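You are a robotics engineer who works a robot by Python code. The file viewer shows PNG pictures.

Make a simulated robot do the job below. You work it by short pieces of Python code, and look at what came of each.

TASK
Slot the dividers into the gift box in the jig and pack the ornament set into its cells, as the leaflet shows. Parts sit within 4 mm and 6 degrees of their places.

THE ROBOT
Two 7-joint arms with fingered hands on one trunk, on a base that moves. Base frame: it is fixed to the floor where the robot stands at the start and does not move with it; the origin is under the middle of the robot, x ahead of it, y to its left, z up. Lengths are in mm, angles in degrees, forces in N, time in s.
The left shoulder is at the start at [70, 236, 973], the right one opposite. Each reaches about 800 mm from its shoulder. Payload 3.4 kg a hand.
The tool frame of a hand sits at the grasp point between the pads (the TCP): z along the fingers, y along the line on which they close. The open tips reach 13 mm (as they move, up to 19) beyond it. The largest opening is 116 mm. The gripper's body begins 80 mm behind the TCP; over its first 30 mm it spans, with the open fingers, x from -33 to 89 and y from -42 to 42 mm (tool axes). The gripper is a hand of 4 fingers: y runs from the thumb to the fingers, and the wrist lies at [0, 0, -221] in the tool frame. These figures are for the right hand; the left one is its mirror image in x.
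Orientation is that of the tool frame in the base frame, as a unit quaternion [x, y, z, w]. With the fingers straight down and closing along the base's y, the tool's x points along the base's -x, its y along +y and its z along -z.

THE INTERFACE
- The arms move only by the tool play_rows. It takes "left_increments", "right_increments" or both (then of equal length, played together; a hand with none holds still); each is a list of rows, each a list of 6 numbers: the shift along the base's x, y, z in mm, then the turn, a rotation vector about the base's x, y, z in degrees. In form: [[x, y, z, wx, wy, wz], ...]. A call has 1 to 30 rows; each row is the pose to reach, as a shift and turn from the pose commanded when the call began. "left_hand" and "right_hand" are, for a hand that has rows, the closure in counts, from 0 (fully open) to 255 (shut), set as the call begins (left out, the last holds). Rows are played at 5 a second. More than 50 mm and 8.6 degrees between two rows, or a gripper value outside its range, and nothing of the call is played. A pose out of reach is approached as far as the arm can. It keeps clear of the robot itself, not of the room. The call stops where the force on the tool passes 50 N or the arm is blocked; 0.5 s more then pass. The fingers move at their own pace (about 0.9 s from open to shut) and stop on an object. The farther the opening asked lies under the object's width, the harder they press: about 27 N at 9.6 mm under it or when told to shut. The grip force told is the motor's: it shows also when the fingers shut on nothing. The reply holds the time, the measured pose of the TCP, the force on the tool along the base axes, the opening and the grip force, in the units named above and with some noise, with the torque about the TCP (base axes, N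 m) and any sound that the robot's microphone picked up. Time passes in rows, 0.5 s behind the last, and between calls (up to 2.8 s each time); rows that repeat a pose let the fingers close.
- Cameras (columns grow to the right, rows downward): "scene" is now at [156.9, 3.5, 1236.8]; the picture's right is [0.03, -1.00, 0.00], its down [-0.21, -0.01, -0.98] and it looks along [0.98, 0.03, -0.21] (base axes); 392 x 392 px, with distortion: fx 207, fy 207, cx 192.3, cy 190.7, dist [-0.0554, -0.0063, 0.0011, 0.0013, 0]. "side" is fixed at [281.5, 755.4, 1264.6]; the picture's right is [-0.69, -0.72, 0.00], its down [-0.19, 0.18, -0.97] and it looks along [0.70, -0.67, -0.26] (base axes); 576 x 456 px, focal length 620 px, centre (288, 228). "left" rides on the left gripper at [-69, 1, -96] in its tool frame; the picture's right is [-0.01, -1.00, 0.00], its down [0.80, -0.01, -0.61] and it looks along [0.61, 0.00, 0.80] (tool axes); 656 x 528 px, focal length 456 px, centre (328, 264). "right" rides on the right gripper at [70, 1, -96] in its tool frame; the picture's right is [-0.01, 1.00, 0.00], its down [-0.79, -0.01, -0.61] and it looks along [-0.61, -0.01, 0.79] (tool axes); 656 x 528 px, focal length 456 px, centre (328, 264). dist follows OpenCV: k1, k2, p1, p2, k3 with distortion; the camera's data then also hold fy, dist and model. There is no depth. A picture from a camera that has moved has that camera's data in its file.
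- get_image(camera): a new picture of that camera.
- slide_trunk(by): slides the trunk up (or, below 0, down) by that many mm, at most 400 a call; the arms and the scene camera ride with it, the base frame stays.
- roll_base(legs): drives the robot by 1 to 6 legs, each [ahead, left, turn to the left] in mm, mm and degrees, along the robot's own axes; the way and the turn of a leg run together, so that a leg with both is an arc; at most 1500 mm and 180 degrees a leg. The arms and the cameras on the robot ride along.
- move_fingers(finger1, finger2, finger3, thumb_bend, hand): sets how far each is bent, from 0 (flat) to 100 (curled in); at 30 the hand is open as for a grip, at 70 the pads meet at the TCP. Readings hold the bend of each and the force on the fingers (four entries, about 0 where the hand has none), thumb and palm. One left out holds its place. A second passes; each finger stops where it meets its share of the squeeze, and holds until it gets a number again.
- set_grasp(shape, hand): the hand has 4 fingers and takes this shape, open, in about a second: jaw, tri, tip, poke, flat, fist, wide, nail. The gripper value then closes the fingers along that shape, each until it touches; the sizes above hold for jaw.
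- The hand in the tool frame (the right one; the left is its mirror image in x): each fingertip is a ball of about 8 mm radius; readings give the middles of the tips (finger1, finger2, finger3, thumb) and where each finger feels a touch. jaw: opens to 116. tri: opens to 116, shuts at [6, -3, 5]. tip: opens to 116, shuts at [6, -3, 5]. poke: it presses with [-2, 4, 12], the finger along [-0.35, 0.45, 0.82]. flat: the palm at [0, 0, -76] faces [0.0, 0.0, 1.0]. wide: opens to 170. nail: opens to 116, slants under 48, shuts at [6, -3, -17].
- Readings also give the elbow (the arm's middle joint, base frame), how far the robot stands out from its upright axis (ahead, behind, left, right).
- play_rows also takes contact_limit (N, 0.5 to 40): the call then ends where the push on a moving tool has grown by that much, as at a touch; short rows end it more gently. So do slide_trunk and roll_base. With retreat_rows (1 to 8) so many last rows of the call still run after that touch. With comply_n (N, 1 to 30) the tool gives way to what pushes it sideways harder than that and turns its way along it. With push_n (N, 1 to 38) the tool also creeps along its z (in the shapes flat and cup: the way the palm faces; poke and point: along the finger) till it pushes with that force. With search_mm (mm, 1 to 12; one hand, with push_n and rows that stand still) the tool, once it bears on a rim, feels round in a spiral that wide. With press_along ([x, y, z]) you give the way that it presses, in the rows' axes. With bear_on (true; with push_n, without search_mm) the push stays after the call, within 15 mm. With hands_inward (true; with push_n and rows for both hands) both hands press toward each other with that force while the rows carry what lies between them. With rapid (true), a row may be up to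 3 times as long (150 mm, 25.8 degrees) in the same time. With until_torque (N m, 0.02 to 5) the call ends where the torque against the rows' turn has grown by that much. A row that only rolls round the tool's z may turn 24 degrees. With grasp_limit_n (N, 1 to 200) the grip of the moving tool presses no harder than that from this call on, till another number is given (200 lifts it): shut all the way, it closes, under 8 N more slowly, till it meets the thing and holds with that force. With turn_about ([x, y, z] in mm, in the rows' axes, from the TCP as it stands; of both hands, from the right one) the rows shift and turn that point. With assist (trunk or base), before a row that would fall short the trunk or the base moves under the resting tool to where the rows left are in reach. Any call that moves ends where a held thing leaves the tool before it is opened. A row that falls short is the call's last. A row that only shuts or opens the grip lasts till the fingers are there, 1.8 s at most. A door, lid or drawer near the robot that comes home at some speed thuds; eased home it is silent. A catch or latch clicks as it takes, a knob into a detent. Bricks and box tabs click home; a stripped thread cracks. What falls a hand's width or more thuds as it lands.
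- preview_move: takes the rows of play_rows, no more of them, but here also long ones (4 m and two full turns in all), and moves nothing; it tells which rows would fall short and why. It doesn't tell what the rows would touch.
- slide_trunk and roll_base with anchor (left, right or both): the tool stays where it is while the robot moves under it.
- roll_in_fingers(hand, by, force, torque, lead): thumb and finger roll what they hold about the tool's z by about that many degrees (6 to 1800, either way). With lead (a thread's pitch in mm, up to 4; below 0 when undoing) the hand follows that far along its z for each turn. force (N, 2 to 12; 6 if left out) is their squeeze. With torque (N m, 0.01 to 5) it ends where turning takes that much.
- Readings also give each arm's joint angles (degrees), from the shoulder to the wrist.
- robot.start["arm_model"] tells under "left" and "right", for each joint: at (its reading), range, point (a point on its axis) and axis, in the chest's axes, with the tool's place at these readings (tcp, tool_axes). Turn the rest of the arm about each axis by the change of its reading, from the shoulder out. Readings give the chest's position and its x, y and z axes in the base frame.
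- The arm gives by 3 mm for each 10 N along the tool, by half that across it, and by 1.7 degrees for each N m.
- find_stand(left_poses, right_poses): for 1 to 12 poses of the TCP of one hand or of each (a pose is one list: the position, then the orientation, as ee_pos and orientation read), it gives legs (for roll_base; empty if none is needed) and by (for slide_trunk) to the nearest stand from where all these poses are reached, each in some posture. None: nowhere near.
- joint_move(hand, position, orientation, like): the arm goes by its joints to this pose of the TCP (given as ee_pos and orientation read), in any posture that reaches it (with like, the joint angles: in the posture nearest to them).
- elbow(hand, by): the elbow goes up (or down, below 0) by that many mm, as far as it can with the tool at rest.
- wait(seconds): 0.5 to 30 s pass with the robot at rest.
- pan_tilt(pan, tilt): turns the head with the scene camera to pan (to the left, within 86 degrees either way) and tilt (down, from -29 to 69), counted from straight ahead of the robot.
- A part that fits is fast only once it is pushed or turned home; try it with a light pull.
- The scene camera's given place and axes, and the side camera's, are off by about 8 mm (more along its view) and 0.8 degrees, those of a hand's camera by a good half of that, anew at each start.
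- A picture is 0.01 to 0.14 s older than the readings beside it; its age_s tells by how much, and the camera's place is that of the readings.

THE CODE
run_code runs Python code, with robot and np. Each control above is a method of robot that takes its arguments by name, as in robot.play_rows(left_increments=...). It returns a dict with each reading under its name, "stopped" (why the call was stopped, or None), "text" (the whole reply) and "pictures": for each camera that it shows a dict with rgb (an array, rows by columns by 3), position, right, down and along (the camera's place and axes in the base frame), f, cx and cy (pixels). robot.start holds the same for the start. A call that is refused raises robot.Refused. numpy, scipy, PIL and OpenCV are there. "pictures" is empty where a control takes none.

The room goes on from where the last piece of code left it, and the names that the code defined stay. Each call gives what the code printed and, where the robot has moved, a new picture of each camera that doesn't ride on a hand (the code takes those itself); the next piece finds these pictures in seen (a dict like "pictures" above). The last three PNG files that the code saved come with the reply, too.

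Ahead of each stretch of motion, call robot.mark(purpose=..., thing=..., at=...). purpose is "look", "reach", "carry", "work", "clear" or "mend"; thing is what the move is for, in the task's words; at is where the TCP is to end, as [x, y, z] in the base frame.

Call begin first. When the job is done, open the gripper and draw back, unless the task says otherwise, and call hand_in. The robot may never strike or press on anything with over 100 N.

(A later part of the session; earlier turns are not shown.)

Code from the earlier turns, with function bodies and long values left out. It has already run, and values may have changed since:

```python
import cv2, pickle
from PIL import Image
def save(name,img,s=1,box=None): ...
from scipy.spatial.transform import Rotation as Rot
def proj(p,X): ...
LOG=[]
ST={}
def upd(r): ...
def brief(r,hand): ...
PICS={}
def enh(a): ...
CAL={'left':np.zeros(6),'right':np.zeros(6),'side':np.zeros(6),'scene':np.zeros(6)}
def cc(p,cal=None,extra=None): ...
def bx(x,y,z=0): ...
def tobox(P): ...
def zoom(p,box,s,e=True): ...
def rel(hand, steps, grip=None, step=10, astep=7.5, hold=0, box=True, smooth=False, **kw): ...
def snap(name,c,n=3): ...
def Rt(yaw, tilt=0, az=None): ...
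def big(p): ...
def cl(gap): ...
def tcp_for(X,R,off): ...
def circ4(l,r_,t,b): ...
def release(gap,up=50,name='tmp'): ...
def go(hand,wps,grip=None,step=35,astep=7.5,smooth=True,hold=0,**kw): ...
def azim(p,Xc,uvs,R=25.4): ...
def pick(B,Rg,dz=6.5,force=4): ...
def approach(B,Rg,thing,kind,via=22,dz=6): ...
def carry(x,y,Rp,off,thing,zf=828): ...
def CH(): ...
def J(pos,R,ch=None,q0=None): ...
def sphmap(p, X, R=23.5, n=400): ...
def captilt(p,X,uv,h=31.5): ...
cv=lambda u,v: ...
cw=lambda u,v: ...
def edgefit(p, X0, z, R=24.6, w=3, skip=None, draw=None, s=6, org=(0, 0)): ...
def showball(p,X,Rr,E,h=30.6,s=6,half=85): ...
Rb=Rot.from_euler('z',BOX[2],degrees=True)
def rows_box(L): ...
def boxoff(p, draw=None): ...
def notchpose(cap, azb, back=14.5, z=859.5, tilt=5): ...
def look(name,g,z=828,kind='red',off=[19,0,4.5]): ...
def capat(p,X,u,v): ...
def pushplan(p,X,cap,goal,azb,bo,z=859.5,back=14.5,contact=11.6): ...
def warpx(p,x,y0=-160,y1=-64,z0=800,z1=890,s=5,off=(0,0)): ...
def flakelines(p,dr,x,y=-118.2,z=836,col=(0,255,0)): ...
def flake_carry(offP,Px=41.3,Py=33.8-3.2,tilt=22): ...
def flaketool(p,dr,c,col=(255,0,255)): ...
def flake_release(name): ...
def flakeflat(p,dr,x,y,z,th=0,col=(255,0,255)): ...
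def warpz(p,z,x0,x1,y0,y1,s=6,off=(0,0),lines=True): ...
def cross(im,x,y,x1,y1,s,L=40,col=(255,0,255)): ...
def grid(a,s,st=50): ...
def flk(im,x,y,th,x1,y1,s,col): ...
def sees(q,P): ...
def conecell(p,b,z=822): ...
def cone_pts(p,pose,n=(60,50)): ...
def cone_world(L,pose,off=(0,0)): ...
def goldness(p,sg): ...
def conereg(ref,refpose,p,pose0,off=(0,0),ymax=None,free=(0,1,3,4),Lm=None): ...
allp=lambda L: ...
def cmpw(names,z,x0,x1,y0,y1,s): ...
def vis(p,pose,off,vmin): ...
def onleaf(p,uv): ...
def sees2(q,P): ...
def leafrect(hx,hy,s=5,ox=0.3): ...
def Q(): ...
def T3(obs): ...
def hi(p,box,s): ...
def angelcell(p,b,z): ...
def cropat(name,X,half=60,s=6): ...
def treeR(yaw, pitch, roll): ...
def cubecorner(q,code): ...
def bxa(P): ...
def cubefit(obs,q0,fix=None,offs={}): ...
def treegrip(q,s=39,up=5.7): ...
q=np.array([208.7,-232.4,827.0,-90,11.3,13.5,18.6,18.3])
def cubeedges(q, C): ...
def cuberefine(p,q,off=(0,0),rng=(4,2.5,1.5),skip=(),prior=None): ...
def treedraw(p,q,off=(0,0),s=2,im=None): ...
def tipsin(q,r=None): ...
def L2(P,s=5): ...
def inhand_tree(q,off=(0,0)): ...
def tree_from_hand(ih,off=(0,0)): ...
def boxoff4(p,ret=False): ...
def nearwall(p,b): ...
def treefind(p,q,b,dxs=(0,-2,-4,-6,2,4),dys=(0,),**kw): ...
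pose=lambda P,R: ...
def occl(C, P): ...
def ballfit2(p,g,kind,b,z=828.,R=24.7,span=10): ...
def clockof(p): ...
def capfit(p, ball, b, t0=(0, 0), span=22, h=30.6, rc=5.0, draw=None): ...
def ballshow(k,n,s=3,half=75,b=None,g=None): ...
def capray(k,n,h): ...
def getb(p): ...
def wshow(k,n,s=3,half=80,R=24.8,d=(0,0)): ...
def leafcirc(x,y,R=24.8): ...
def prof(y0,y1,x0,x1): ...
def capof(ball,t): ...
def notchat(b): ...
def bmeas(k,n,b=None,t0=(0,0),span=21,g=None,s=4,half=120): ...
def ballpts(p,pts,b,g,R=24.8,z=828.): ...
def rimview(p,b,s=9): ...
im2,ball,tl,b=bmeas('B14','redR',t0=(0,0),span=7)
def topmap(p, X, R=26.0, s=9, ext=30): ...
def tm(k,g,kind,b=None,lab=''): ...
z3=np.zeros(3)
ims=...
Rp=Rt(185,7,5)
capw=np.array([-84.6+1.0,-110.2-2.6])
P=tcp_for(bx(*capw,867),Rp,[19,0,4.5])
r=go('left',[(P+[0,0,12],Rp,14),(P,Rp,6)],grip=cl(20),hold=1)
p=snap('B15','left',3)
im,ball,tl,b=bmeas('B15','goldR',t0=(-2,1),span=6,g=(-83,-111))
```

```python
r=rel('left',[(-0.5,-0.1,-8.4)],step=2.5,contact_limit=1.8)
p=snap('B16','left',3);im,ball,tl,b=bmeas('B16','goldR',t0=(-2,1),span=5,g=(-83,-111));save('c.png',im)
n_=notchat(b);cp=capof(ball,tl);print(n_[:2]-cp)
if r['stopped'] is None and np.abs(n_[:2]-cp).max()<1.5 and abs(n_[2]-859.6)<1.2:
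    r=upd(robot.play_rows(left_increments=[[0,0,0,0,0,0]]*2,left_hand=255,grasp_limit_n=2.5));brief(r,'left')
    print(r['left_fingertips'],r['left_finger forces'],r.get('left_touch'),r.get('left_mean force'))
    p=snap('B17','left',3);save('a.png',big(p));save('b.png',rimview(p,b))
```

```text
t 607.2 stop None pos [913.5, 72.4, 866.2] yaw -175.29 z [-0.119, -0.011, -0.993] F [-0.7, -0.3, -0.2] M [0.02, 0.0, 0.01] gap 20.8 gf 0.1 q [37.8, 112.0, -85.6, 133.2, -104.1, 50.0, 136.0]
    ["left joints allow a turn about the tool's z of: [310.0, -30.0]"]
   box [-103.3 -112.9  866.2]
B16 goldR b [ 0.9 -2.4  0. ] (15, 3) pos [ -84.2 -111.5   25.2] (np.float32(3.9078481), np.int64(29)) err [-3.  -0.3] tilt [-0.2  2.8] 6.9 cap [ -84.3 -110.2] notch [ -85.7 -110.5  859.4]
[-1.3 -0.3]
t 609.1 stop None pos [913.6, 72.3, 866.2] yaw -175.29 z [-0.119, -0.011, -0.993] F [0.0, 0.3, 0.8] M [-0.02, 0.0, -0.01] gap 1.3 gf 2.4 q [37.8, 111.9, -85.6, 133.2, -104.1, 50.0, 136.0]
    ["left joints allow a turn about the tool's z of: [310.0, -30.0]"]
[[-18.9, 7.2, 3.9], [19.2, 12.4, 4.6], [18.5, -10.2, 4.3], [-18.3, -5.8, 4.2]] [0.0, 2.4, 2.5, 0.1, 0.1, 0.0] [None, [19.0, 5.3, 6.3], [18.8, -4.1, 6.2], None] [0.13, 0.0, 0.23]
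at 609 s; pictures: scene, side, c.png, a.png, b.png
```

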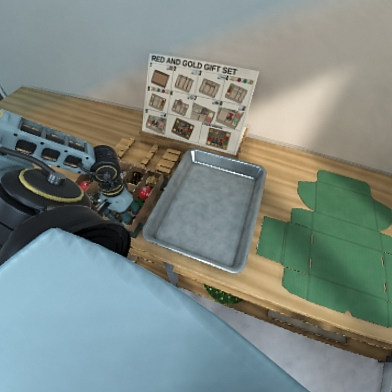

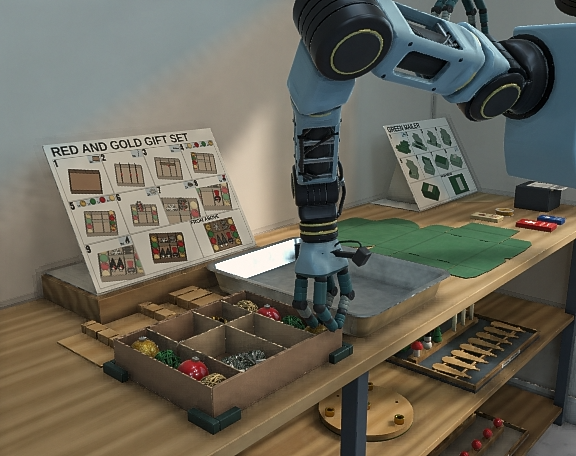

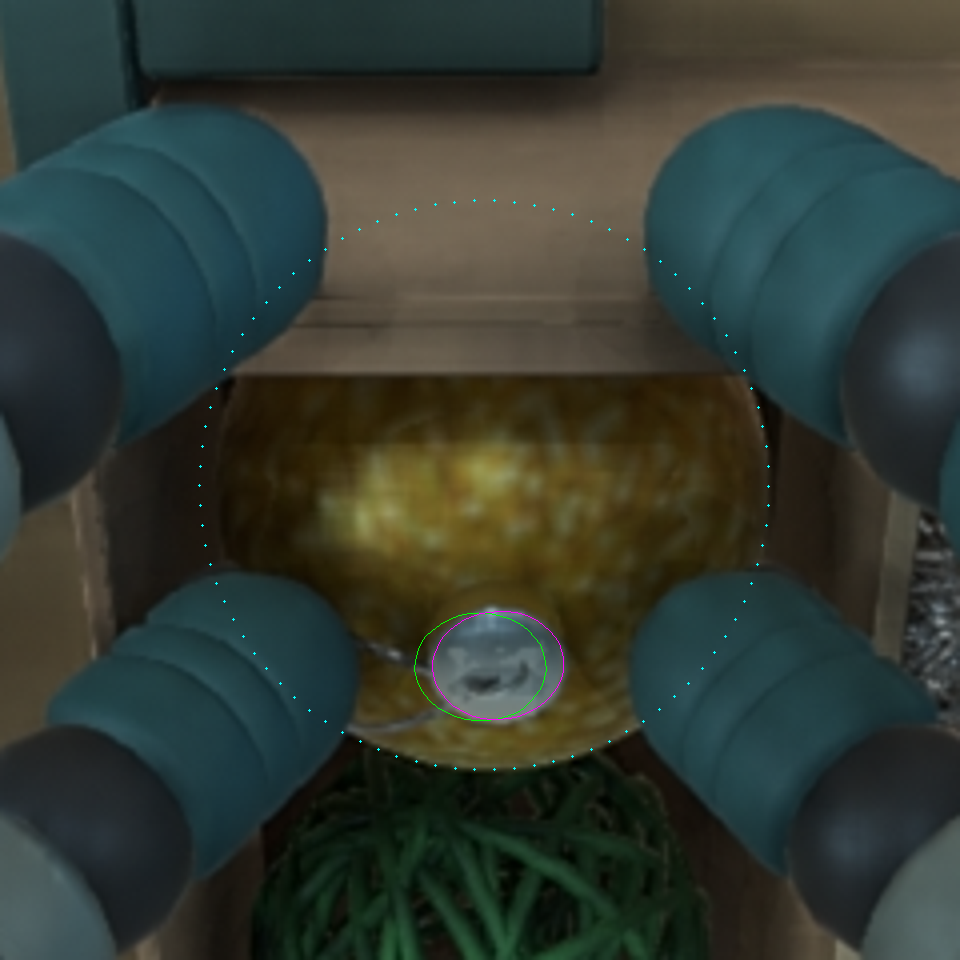

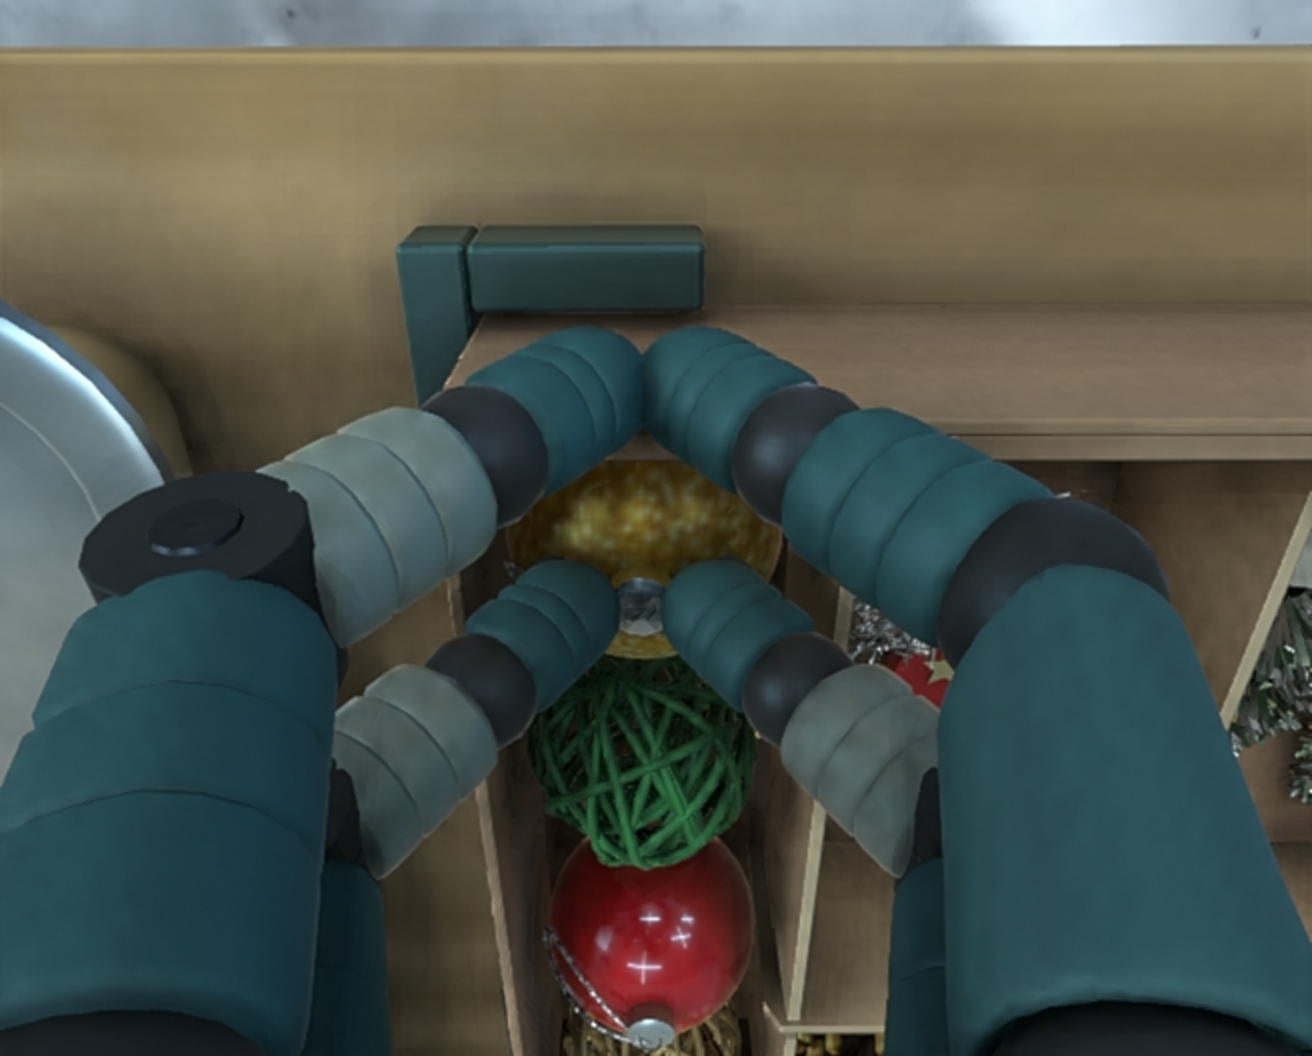

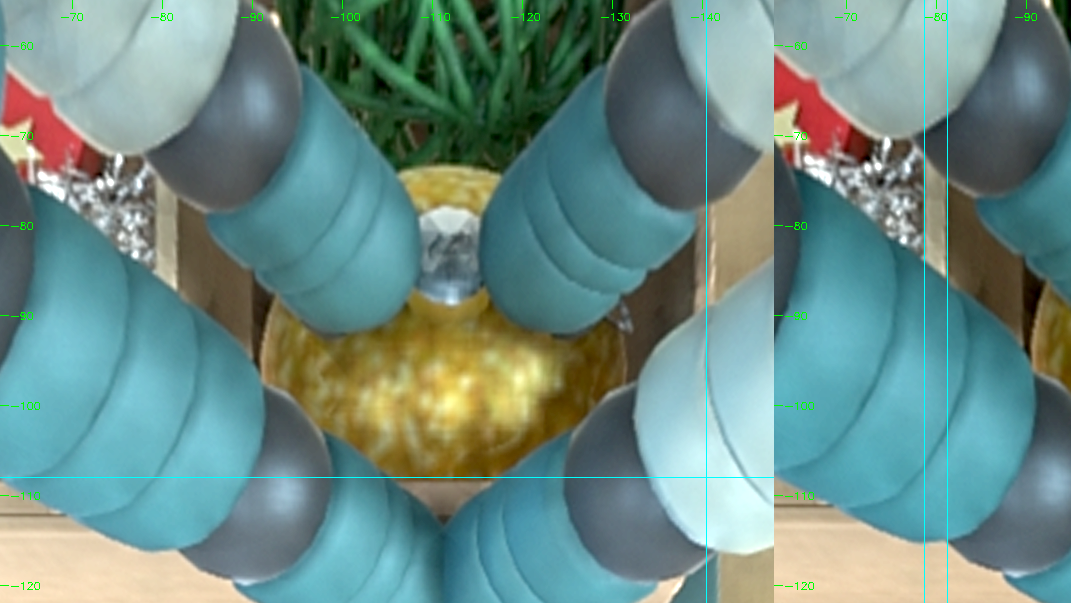

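```python
t,R=ST['left'];ta=R.apply([19,0.6,7.0])
robot.mark(purpose='mend',thing='gold bauble',at=(t+ta-Rot.from_euler('z',-18.5,degrees=True).apply(ta)).tolist())
rows=[[*map(float,Rb.apply([1.7*k/7,0,0])),0,0,-18.5*k/7] for k in range(1,8)]
r=upd(robot.play_rows(left_increments=rows,turn_about=ta.tolist()));brief(r,'left')
print(r['left_fingertips'],r['left_finger forces'],r.get('left_touch'))
p=snap('B18','left',3);print(boxoff(p));save('a.png',big(p));save('b.png',rimview(p,b))
```

```text
t 610.8 stop None pos [915.6, 78.9, 866.0] yaw 166.78 z [-0.121, 0.034, -0.992] F [-1.1, -0.2, 0.4] M [-0.01, 0.03, 0.02] gap 1.5 gf 1.5 q [35.9, 111.4, -83.7, 133.3, -106.3, 51.6, 120.6]
    ["left joints allow a turn about the tool's z of: [290.0, -50.0]"]
[[-18.9, 7.2, 3.9], [19.2, 12.4, 4.6], [18.5, -10.2, 4.3], [-18.4, -6.4, 4.2]] [0.0, 2.3, 2.4, 0.1, 0.0, 0.0] [None, [18.4, 5.3, 5.6], [18.6, -3.6, 5.9], None]
None
at 612 s; pictures: scene, side, a.png, b.png
```

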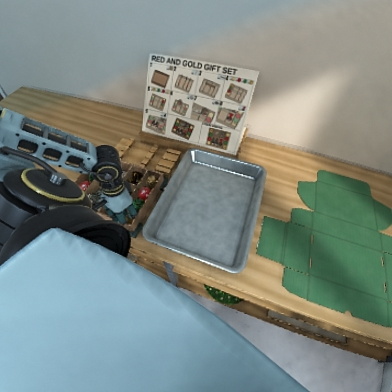

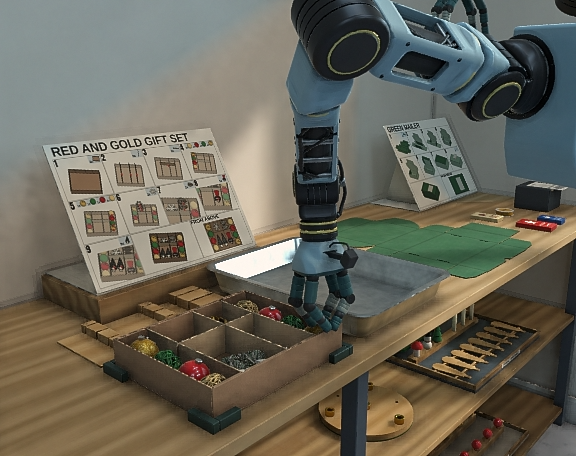

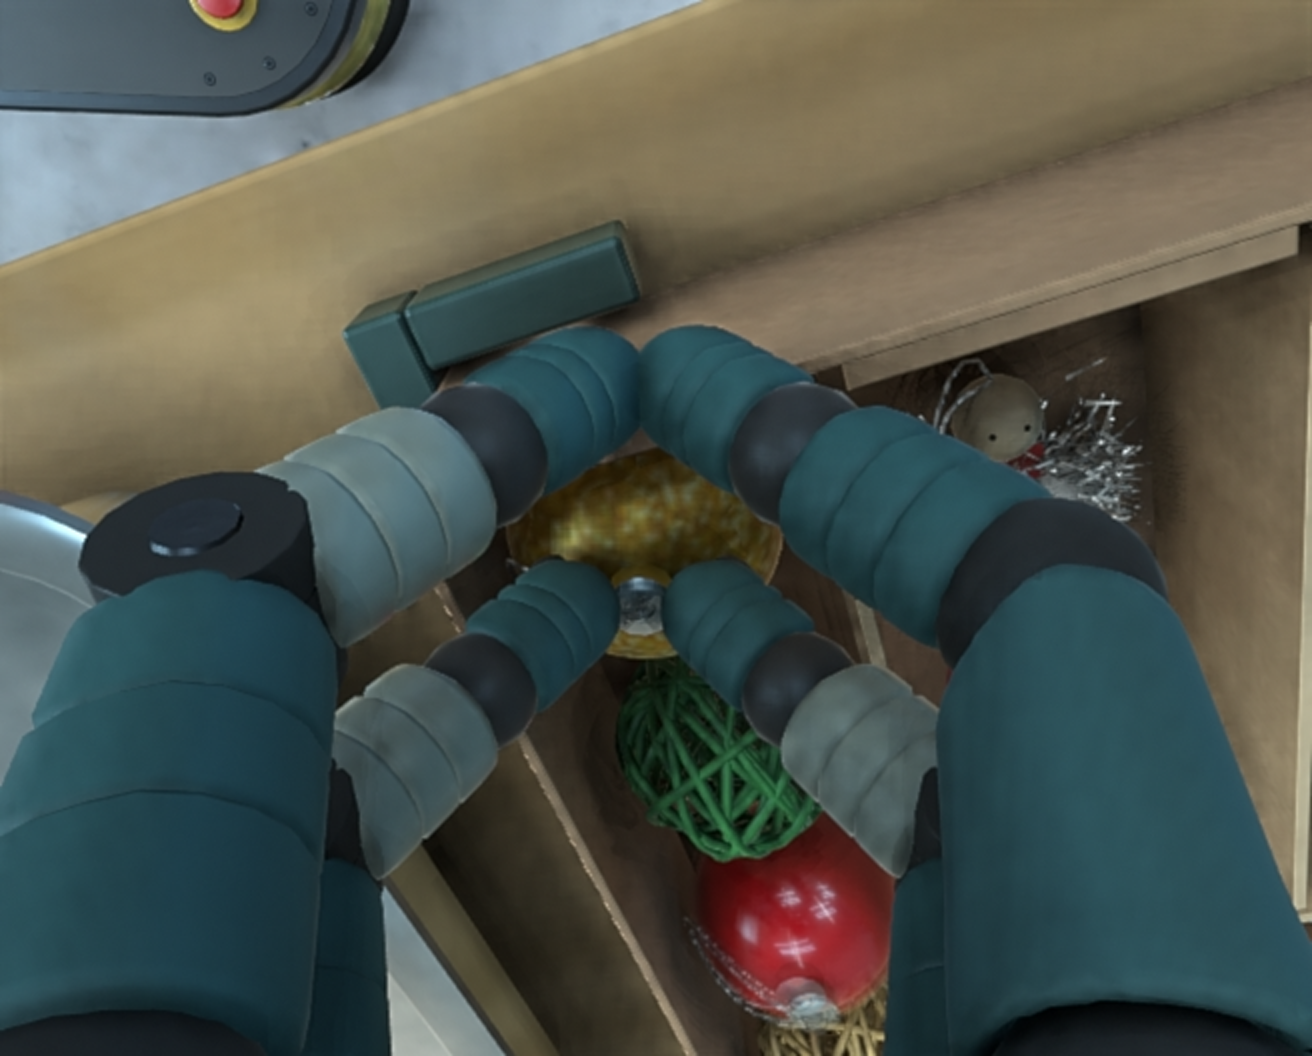

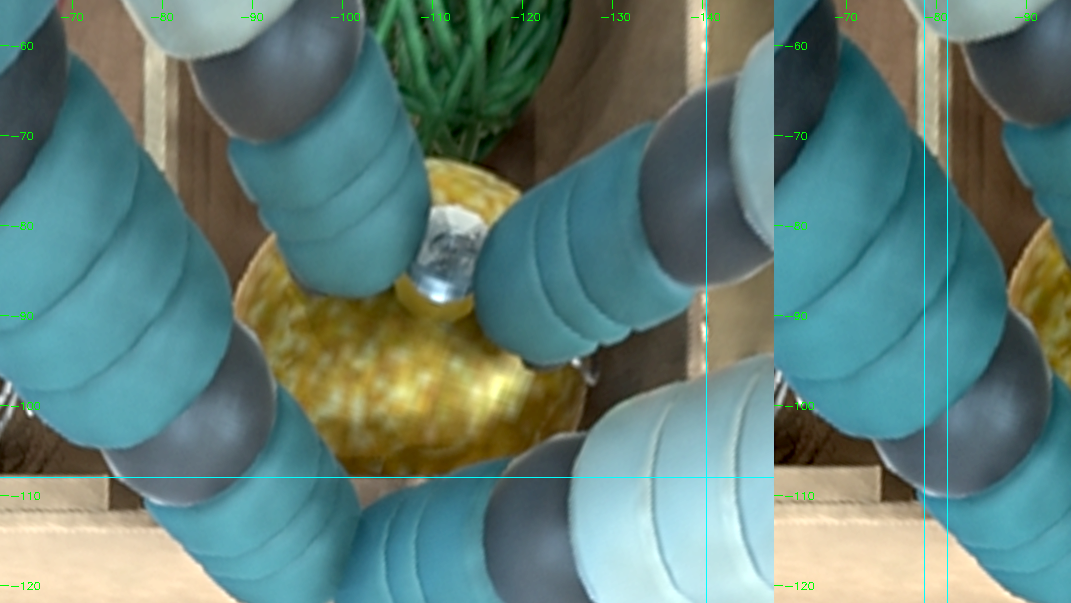

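```python
ps=[robot.get_image(camera='left') for i in range(3)];print([x['text'][-60:] for x in ps])
p=snap('B19','left',3)
save('a.png',np.hstack([np.array(zoom(q,(320,390,470,528),4)) for q in (PICS['B17'],PICS['B18'],ps[0]['pictures']['left'],p)]))
s=snap('SD19','side',4)
save('b.png',np.vstack([np.array(zoom(q,(100,290,360,435),5,False)) for q in (PICS['SD_T8'],s)]))
sc=snap('SC19','scene',4);save('c.png',np.array(zoom(sc,(60,140,180,250),9)))
```

```text
['taken', 'taken', 'taken']
at 612 s; pictures: b.png, c.png
```

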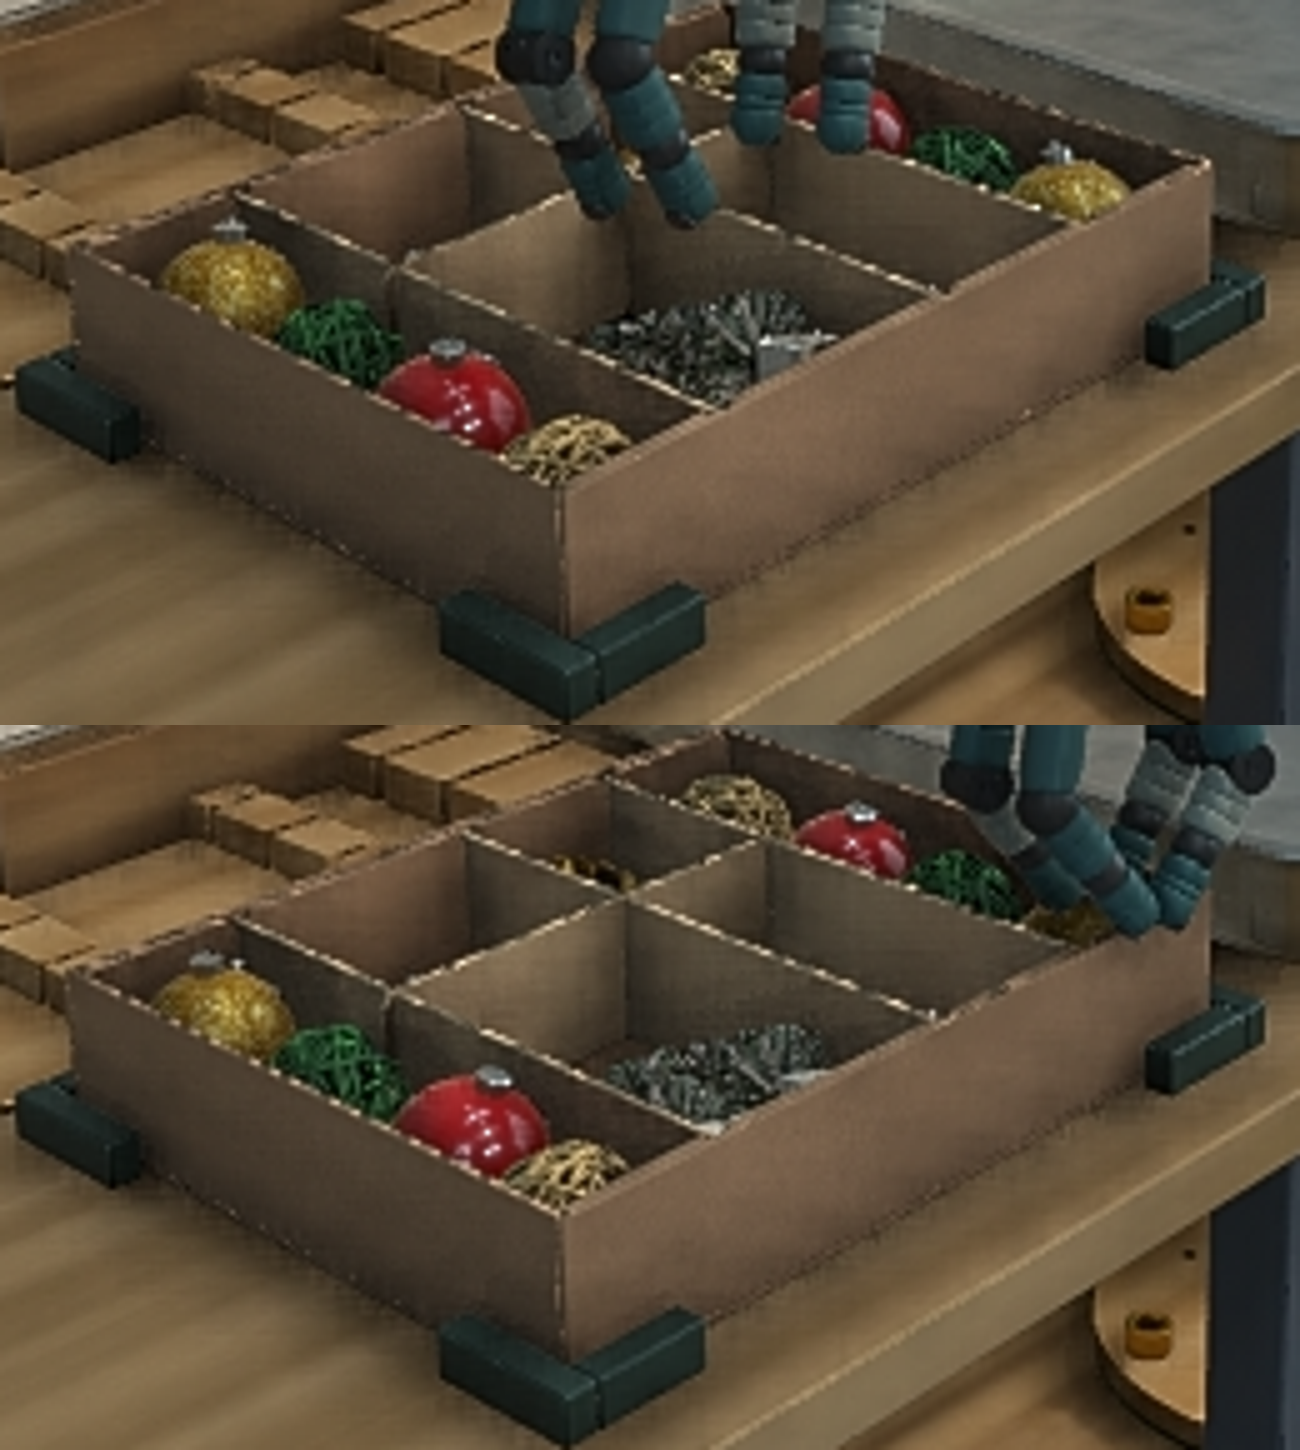

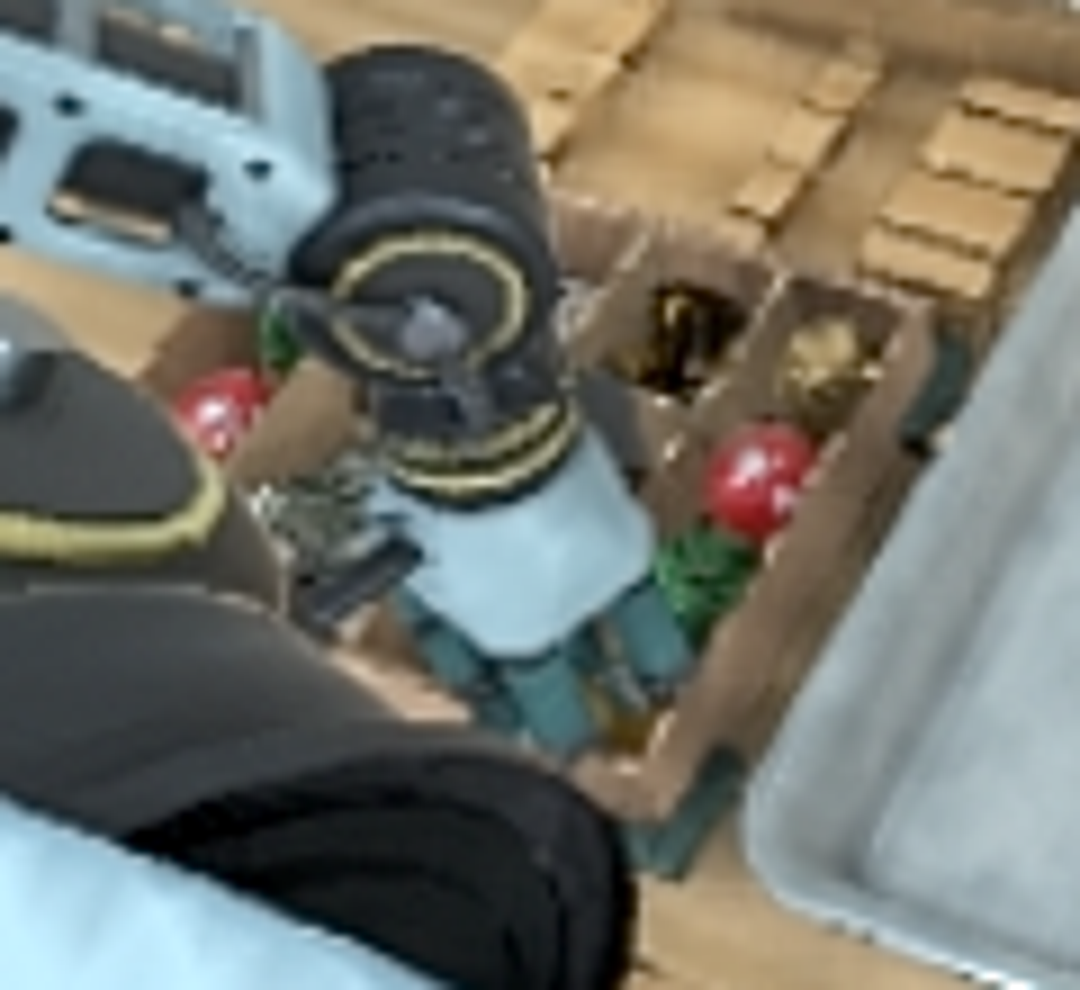

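```python
p=snap('C0','left',4)
print(boxoff(p), boxoff4(p))
Image.fromarray(big(p)).save('a.png')
ps=snap('SD20','side',4); pc=snap('SC20','scene',4)
q=proj(cc(ps) if 'side' in CAL else ps,bx(0,0,840)); print(q)
zoom(ps,(int(q[0]-110),int(q[1]-70),int(q[0]+110),int(q[1]+60)),5).save('b.png')
q=proj(cc(pc) if 'scene' in CAL else pc,bx(0,0,840)); print(q)
zoom(pc,(int(q[0]-70),int(q[1]-60),int(q[0]+70),int(q[1]+60)),7).save('c.png')
```

```text
Traceback (most recent call last):
  File "code359", line 3, in <module>
    print(boxoff(p), boxoff4(p))
                     ~~~~~~~^^^
  File "code307", line 2, in boxoff4
    c=cc(p);g=cv2.GaussianBlur(p['rgb'].astype(np.float32).sum(2),(0,0),.6);ex=fingermask(p);out=[];b0=boxoff(p)[0];C=tobox(c['position'])
                                                                                                       ~~~~~~~~~^^^
TypeError: 'NoneType' object is not subscriptable
at 612 s; pictures: none, as the robot has not moved
```

```python
p=PICS['C0']
Image.fromarray(big(p)).save('a.png')
ps=snap('SD20','side',4); pc=snap('SC20','scene',4)
q=proj(cc(ps) if 'side' in CAL else ps,bx(0,0,840)); print(q)
zoom(ps,(int(q[0]-110),int(q[1]-70),int(q[0]+110),int(q[1]+60)),5).save('b.png')
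q=proj(cc(pc) if 'scene' in CAL else pc,bx(0,0,840)); print(q)
zoom(pc,(int(q[0]-70),int(q[1]-60),int(q[0]+70),int(q[1]+60)),7).save('c.png')
```

```text
[231.4 339.2]
[114.  187.9]
at 612 s; pictures: a.png, b.png, c.png
```

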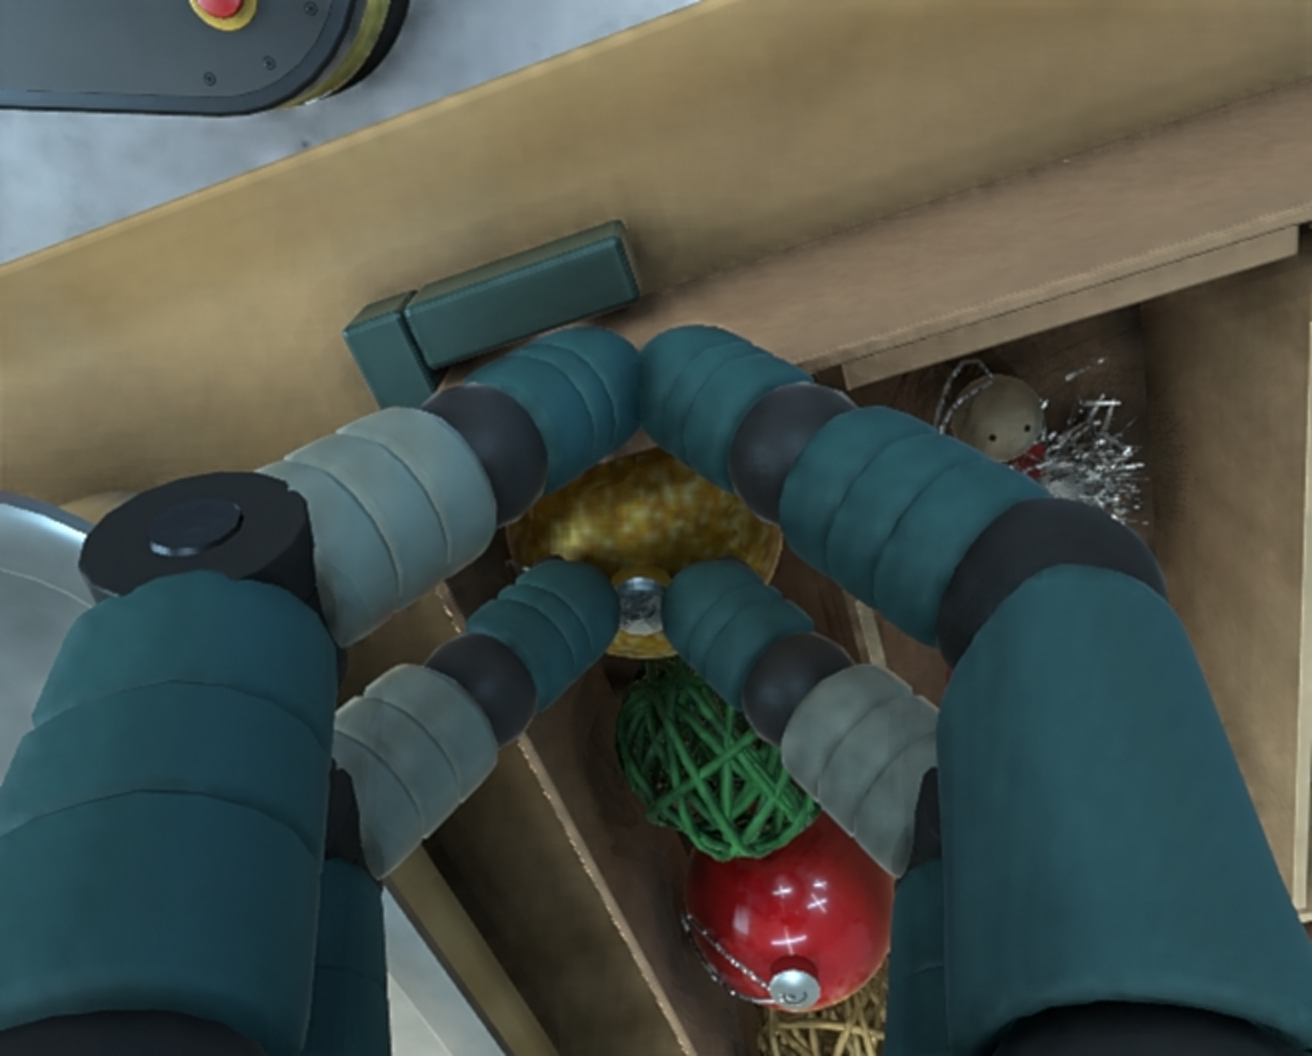

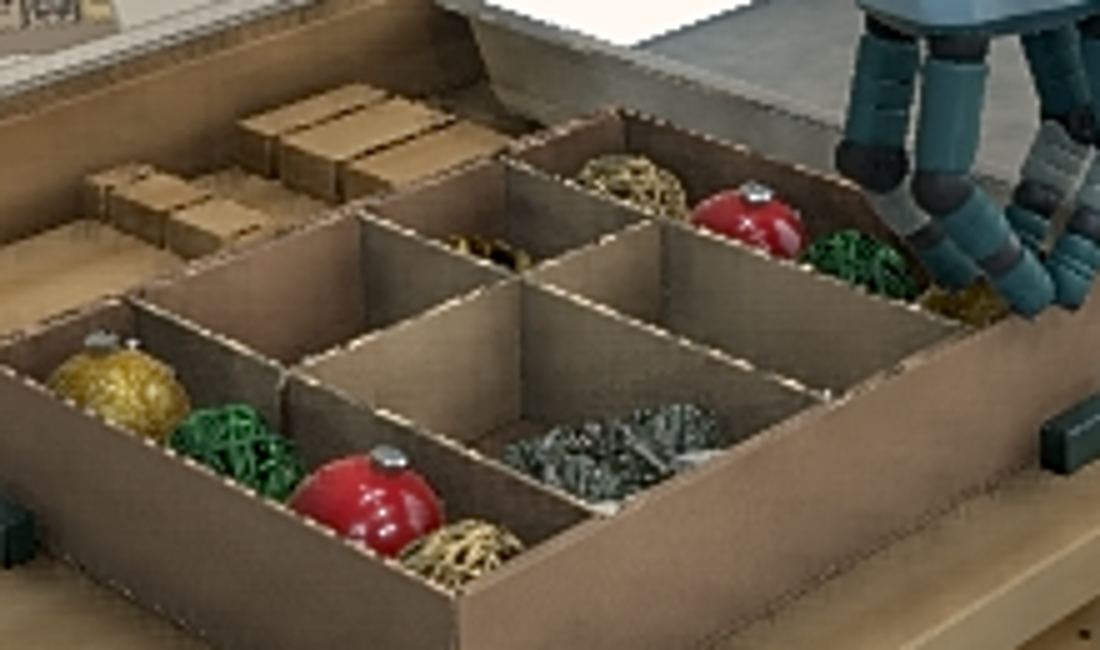

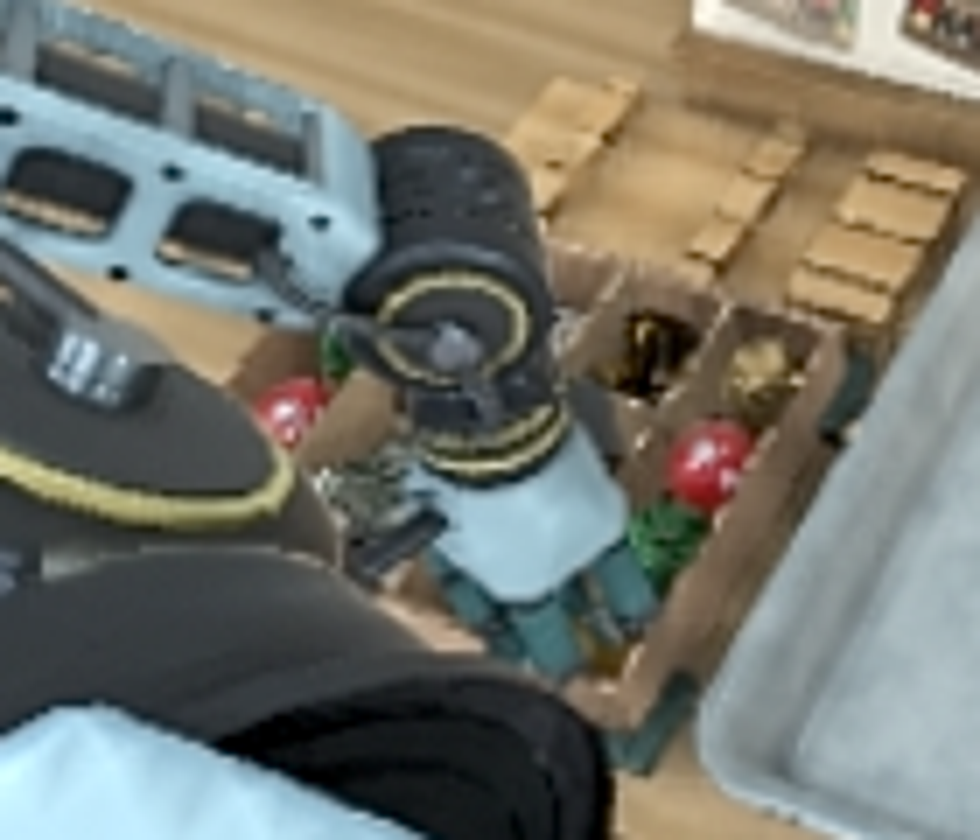

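```python
for l in LOG[-10:]: print(l['clock'],l['left_force'],l['left_finger forces'],np.round(tobox(l['left_ee_pos']),1))
im,ball,tl,b=bmeas('C0','redR',b=np.array([1,-2.7,0]),half=70,s=6)
Image.fromarray(im).save('a.png')
```

```text
595.6 [0.0, 0.0, -0.2] [0.0, 0.0, 0.1, 0.0, 0.0, 0.0] [ -69.5 -118.9  875. ]
596.9 [0.5, -1.5, 0.7] [0.0, 0.1, 0.0, 0.0, 0.1, 0.1] [ -68.4 -117.6  866. ]
599.2 [-0.8, -0.3, 0.0] [0.1, 0.0, 0.0, 0.1, 0.0, 0.1] [ -82.4 -113.3  867.1]
601.2 [0.0, -0.3, 0.2] [0.0, 0.0, 0.0, 0.0, 0.1, 0.0] [ -88.4 -109.2  868.1]
602.2 [0.1, -0.3, 0.1] [0.0, 0.0, 0.0, 0.0, 0.0, 0.0] [ -84.1 -111.7  881.4]
603.7 [0.4, -0.1, 0.3] [0.0, 0.1, 0.0, 0.1, 0.0, 0.1] [ -61.8 -102.8  912.1]
606.0 [-0.1, 0.1, 0.5] [0.1, 0.1, 0.0, 0.0, 0.1, 0.0] [-101.4 -111.9  874.6]
607.2 [-0.7, -0.3, -0.2] [0.0, 0.1, 0.1, 0.0, 0.1, 0.0] [-103.3 -112.9  866.2]
609.1 [0.0, 0.3, 0.8] [0.0, 2.4, 2.5, 0.1, 0.1, 0.0] [-103.2 -113.   866.2]
610.8 [-1.1, -0.2, 0.4] [0.0, 2.3, 2.4, 0.1, 0.0, 0.0] [-100.7 -106.6  866. ]
C0 redR b [ 1.  -2.7  0. ] None pos [  24.2 -111.1   23.8] (np.float32(2.3271956), np.int64(101)) err [-3.4  0.1] tilt [-14.5  -2.5] 7.6 cap [  17.1 -112.3] notch [ -85.4 -111.   859.3]
at 612 s; pictures: a.png
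```

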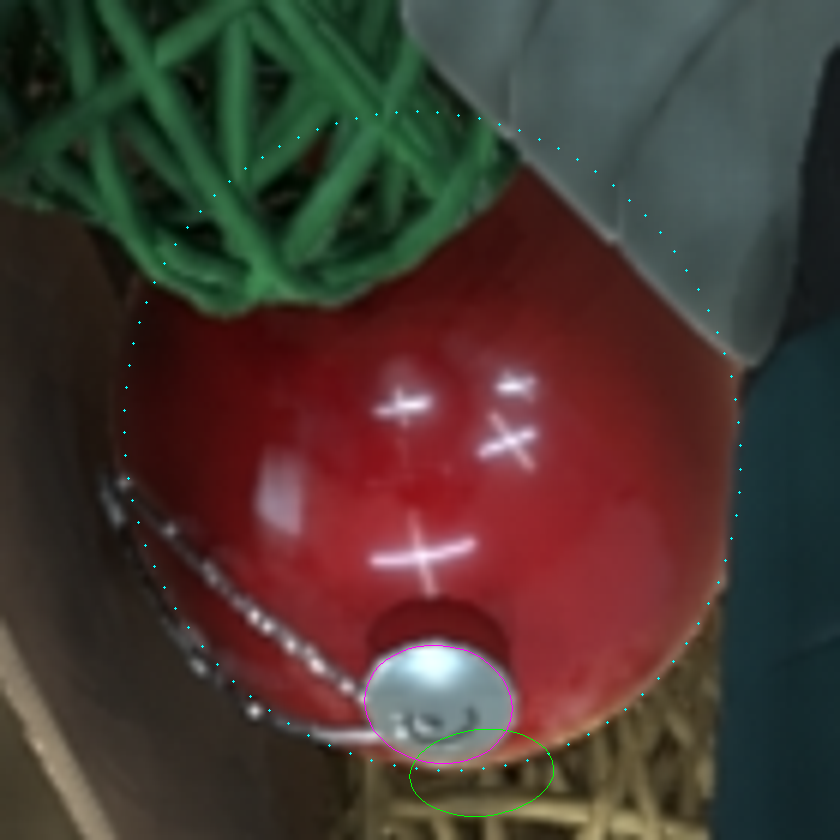

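```python
t0=ST['left'][0]
robot.mark(purpose='clear',thing='right gold bauble',at=[float(t0[0]),float(t0[1]),float(t0[2]+42)])
rows=rows_box([(0,0,0),(0,0,0),(0,0,0),(0,0,3),(0,0,9),(1,0,18),(4,0,29),(9,1,38),(14,2,42)])
r=upd(robot.play_rows(left_increments=rows,left_hand=cl(18)));brief(r,'left');print(r['left_fingertips'],r['left_finger forces'])
p=snap('C1','left',4);print(boxoff(p))
Image.fromarray(big(p)).save('a.png')
```

```text
t 615.4 stop None pos [930.0, 81.0, 909.8] yaw 166.67 z [-0.119, 0.034, -0.992] F [0.7, 0.8, 0.1] M [0.01, 0.02, -0.01] gap 18.1 gf 0.1 q [38.7, 116.9, -77.8, 135.7, -97.4, 57.0, 115.0]
    ["left joints allow a turn about the tool's z of: [280.0, -50.0]"]
[[-18.4, 16.7, 5.4], [18.2, 17.2, 5.3], [18.6, -17.2, 4.8], [-19.3, -17.2, 5.2]] [0.1, 0.0, 0.0, 0.1, 0.0, 0.1]
(array([ 3. , -1.8, -0. ]), 17, 1)
at 615 s; pictures: scene, side, a.png
```

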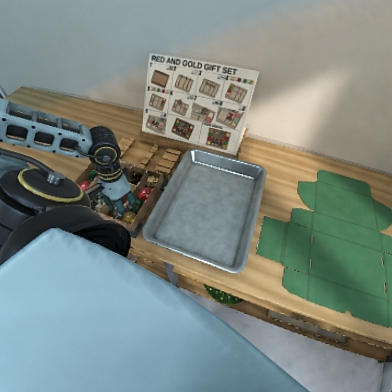

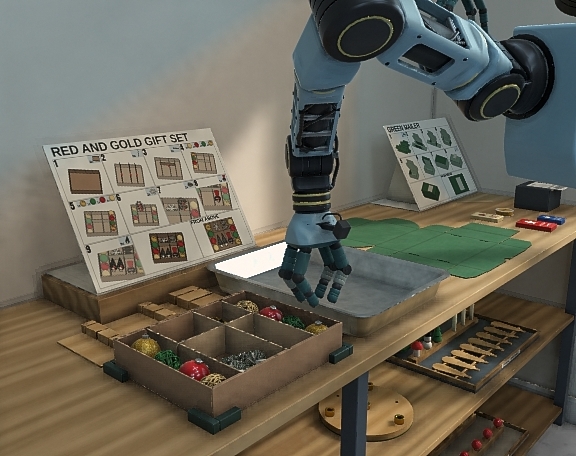

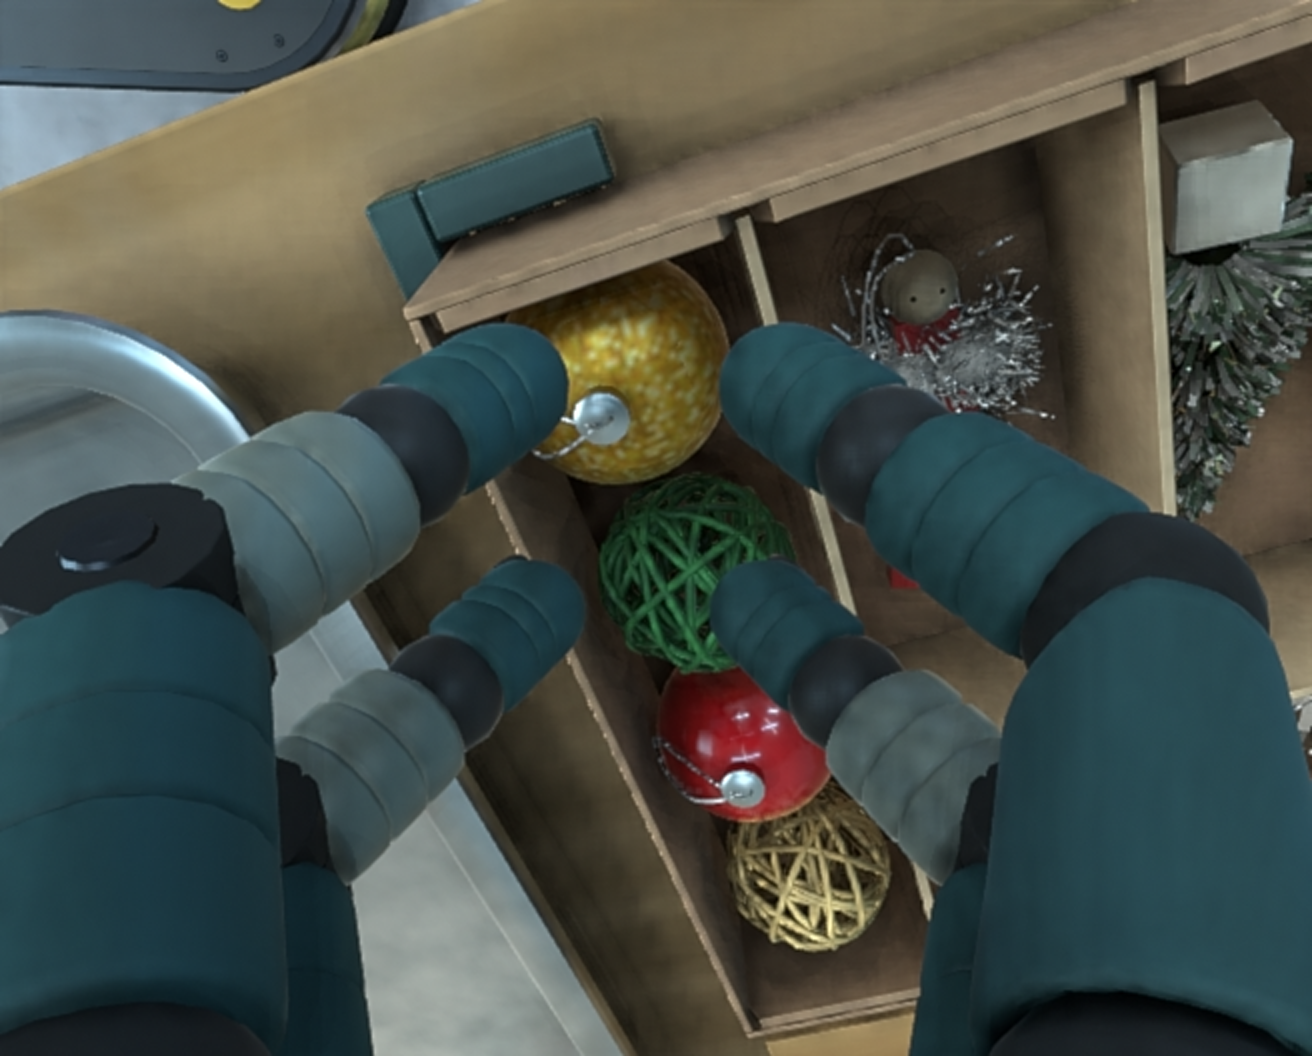

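```python
p=PICS['C1'];b=getb(p);print(b)
ims=[]
for n in ('goldR','redR'):
    im,ball,tl,_=bmeas('C1',n,b=b,half=70,s=4);ims.append(im)
Image.fromarray(np.hstack(ims)).save('a.png')
Image.fromarray(rimview(p,b)).save('b.png')
Image.fromarray(np.hstack([wshow('C1','greenR',s=4,half=70),wshow('C1','strawR',s=4,half=70)])).save('c.png')
```

```text
[ 1.  -1.8 -0. ]
C1 goldR b [ 1.  -1.8 -0. ] (17, 1) pos [ -83.3 -113.5   24.7] (np.float32(4.6065807), np.int64(45)) err [-2.1 -2.3] tilt [-1.8 -2.8] 7.9 cap [ -84.2 -114.9] notch [ -71.3 -110.2  902. ]
C1 redR b [ 1.  -1.8 -0. ] (17, 1) pos [  22.2 -113.1   24.9] (np.float32(2.958931), np.int64(89)) err [-5.4 -1.9] tilt [-11.8  -5.2] 7.6 cap [  16.4 -115.7] notch [ -71.3 -110.2  902. ]
at 615 s; pictures: a.png, b.png, c.png
```

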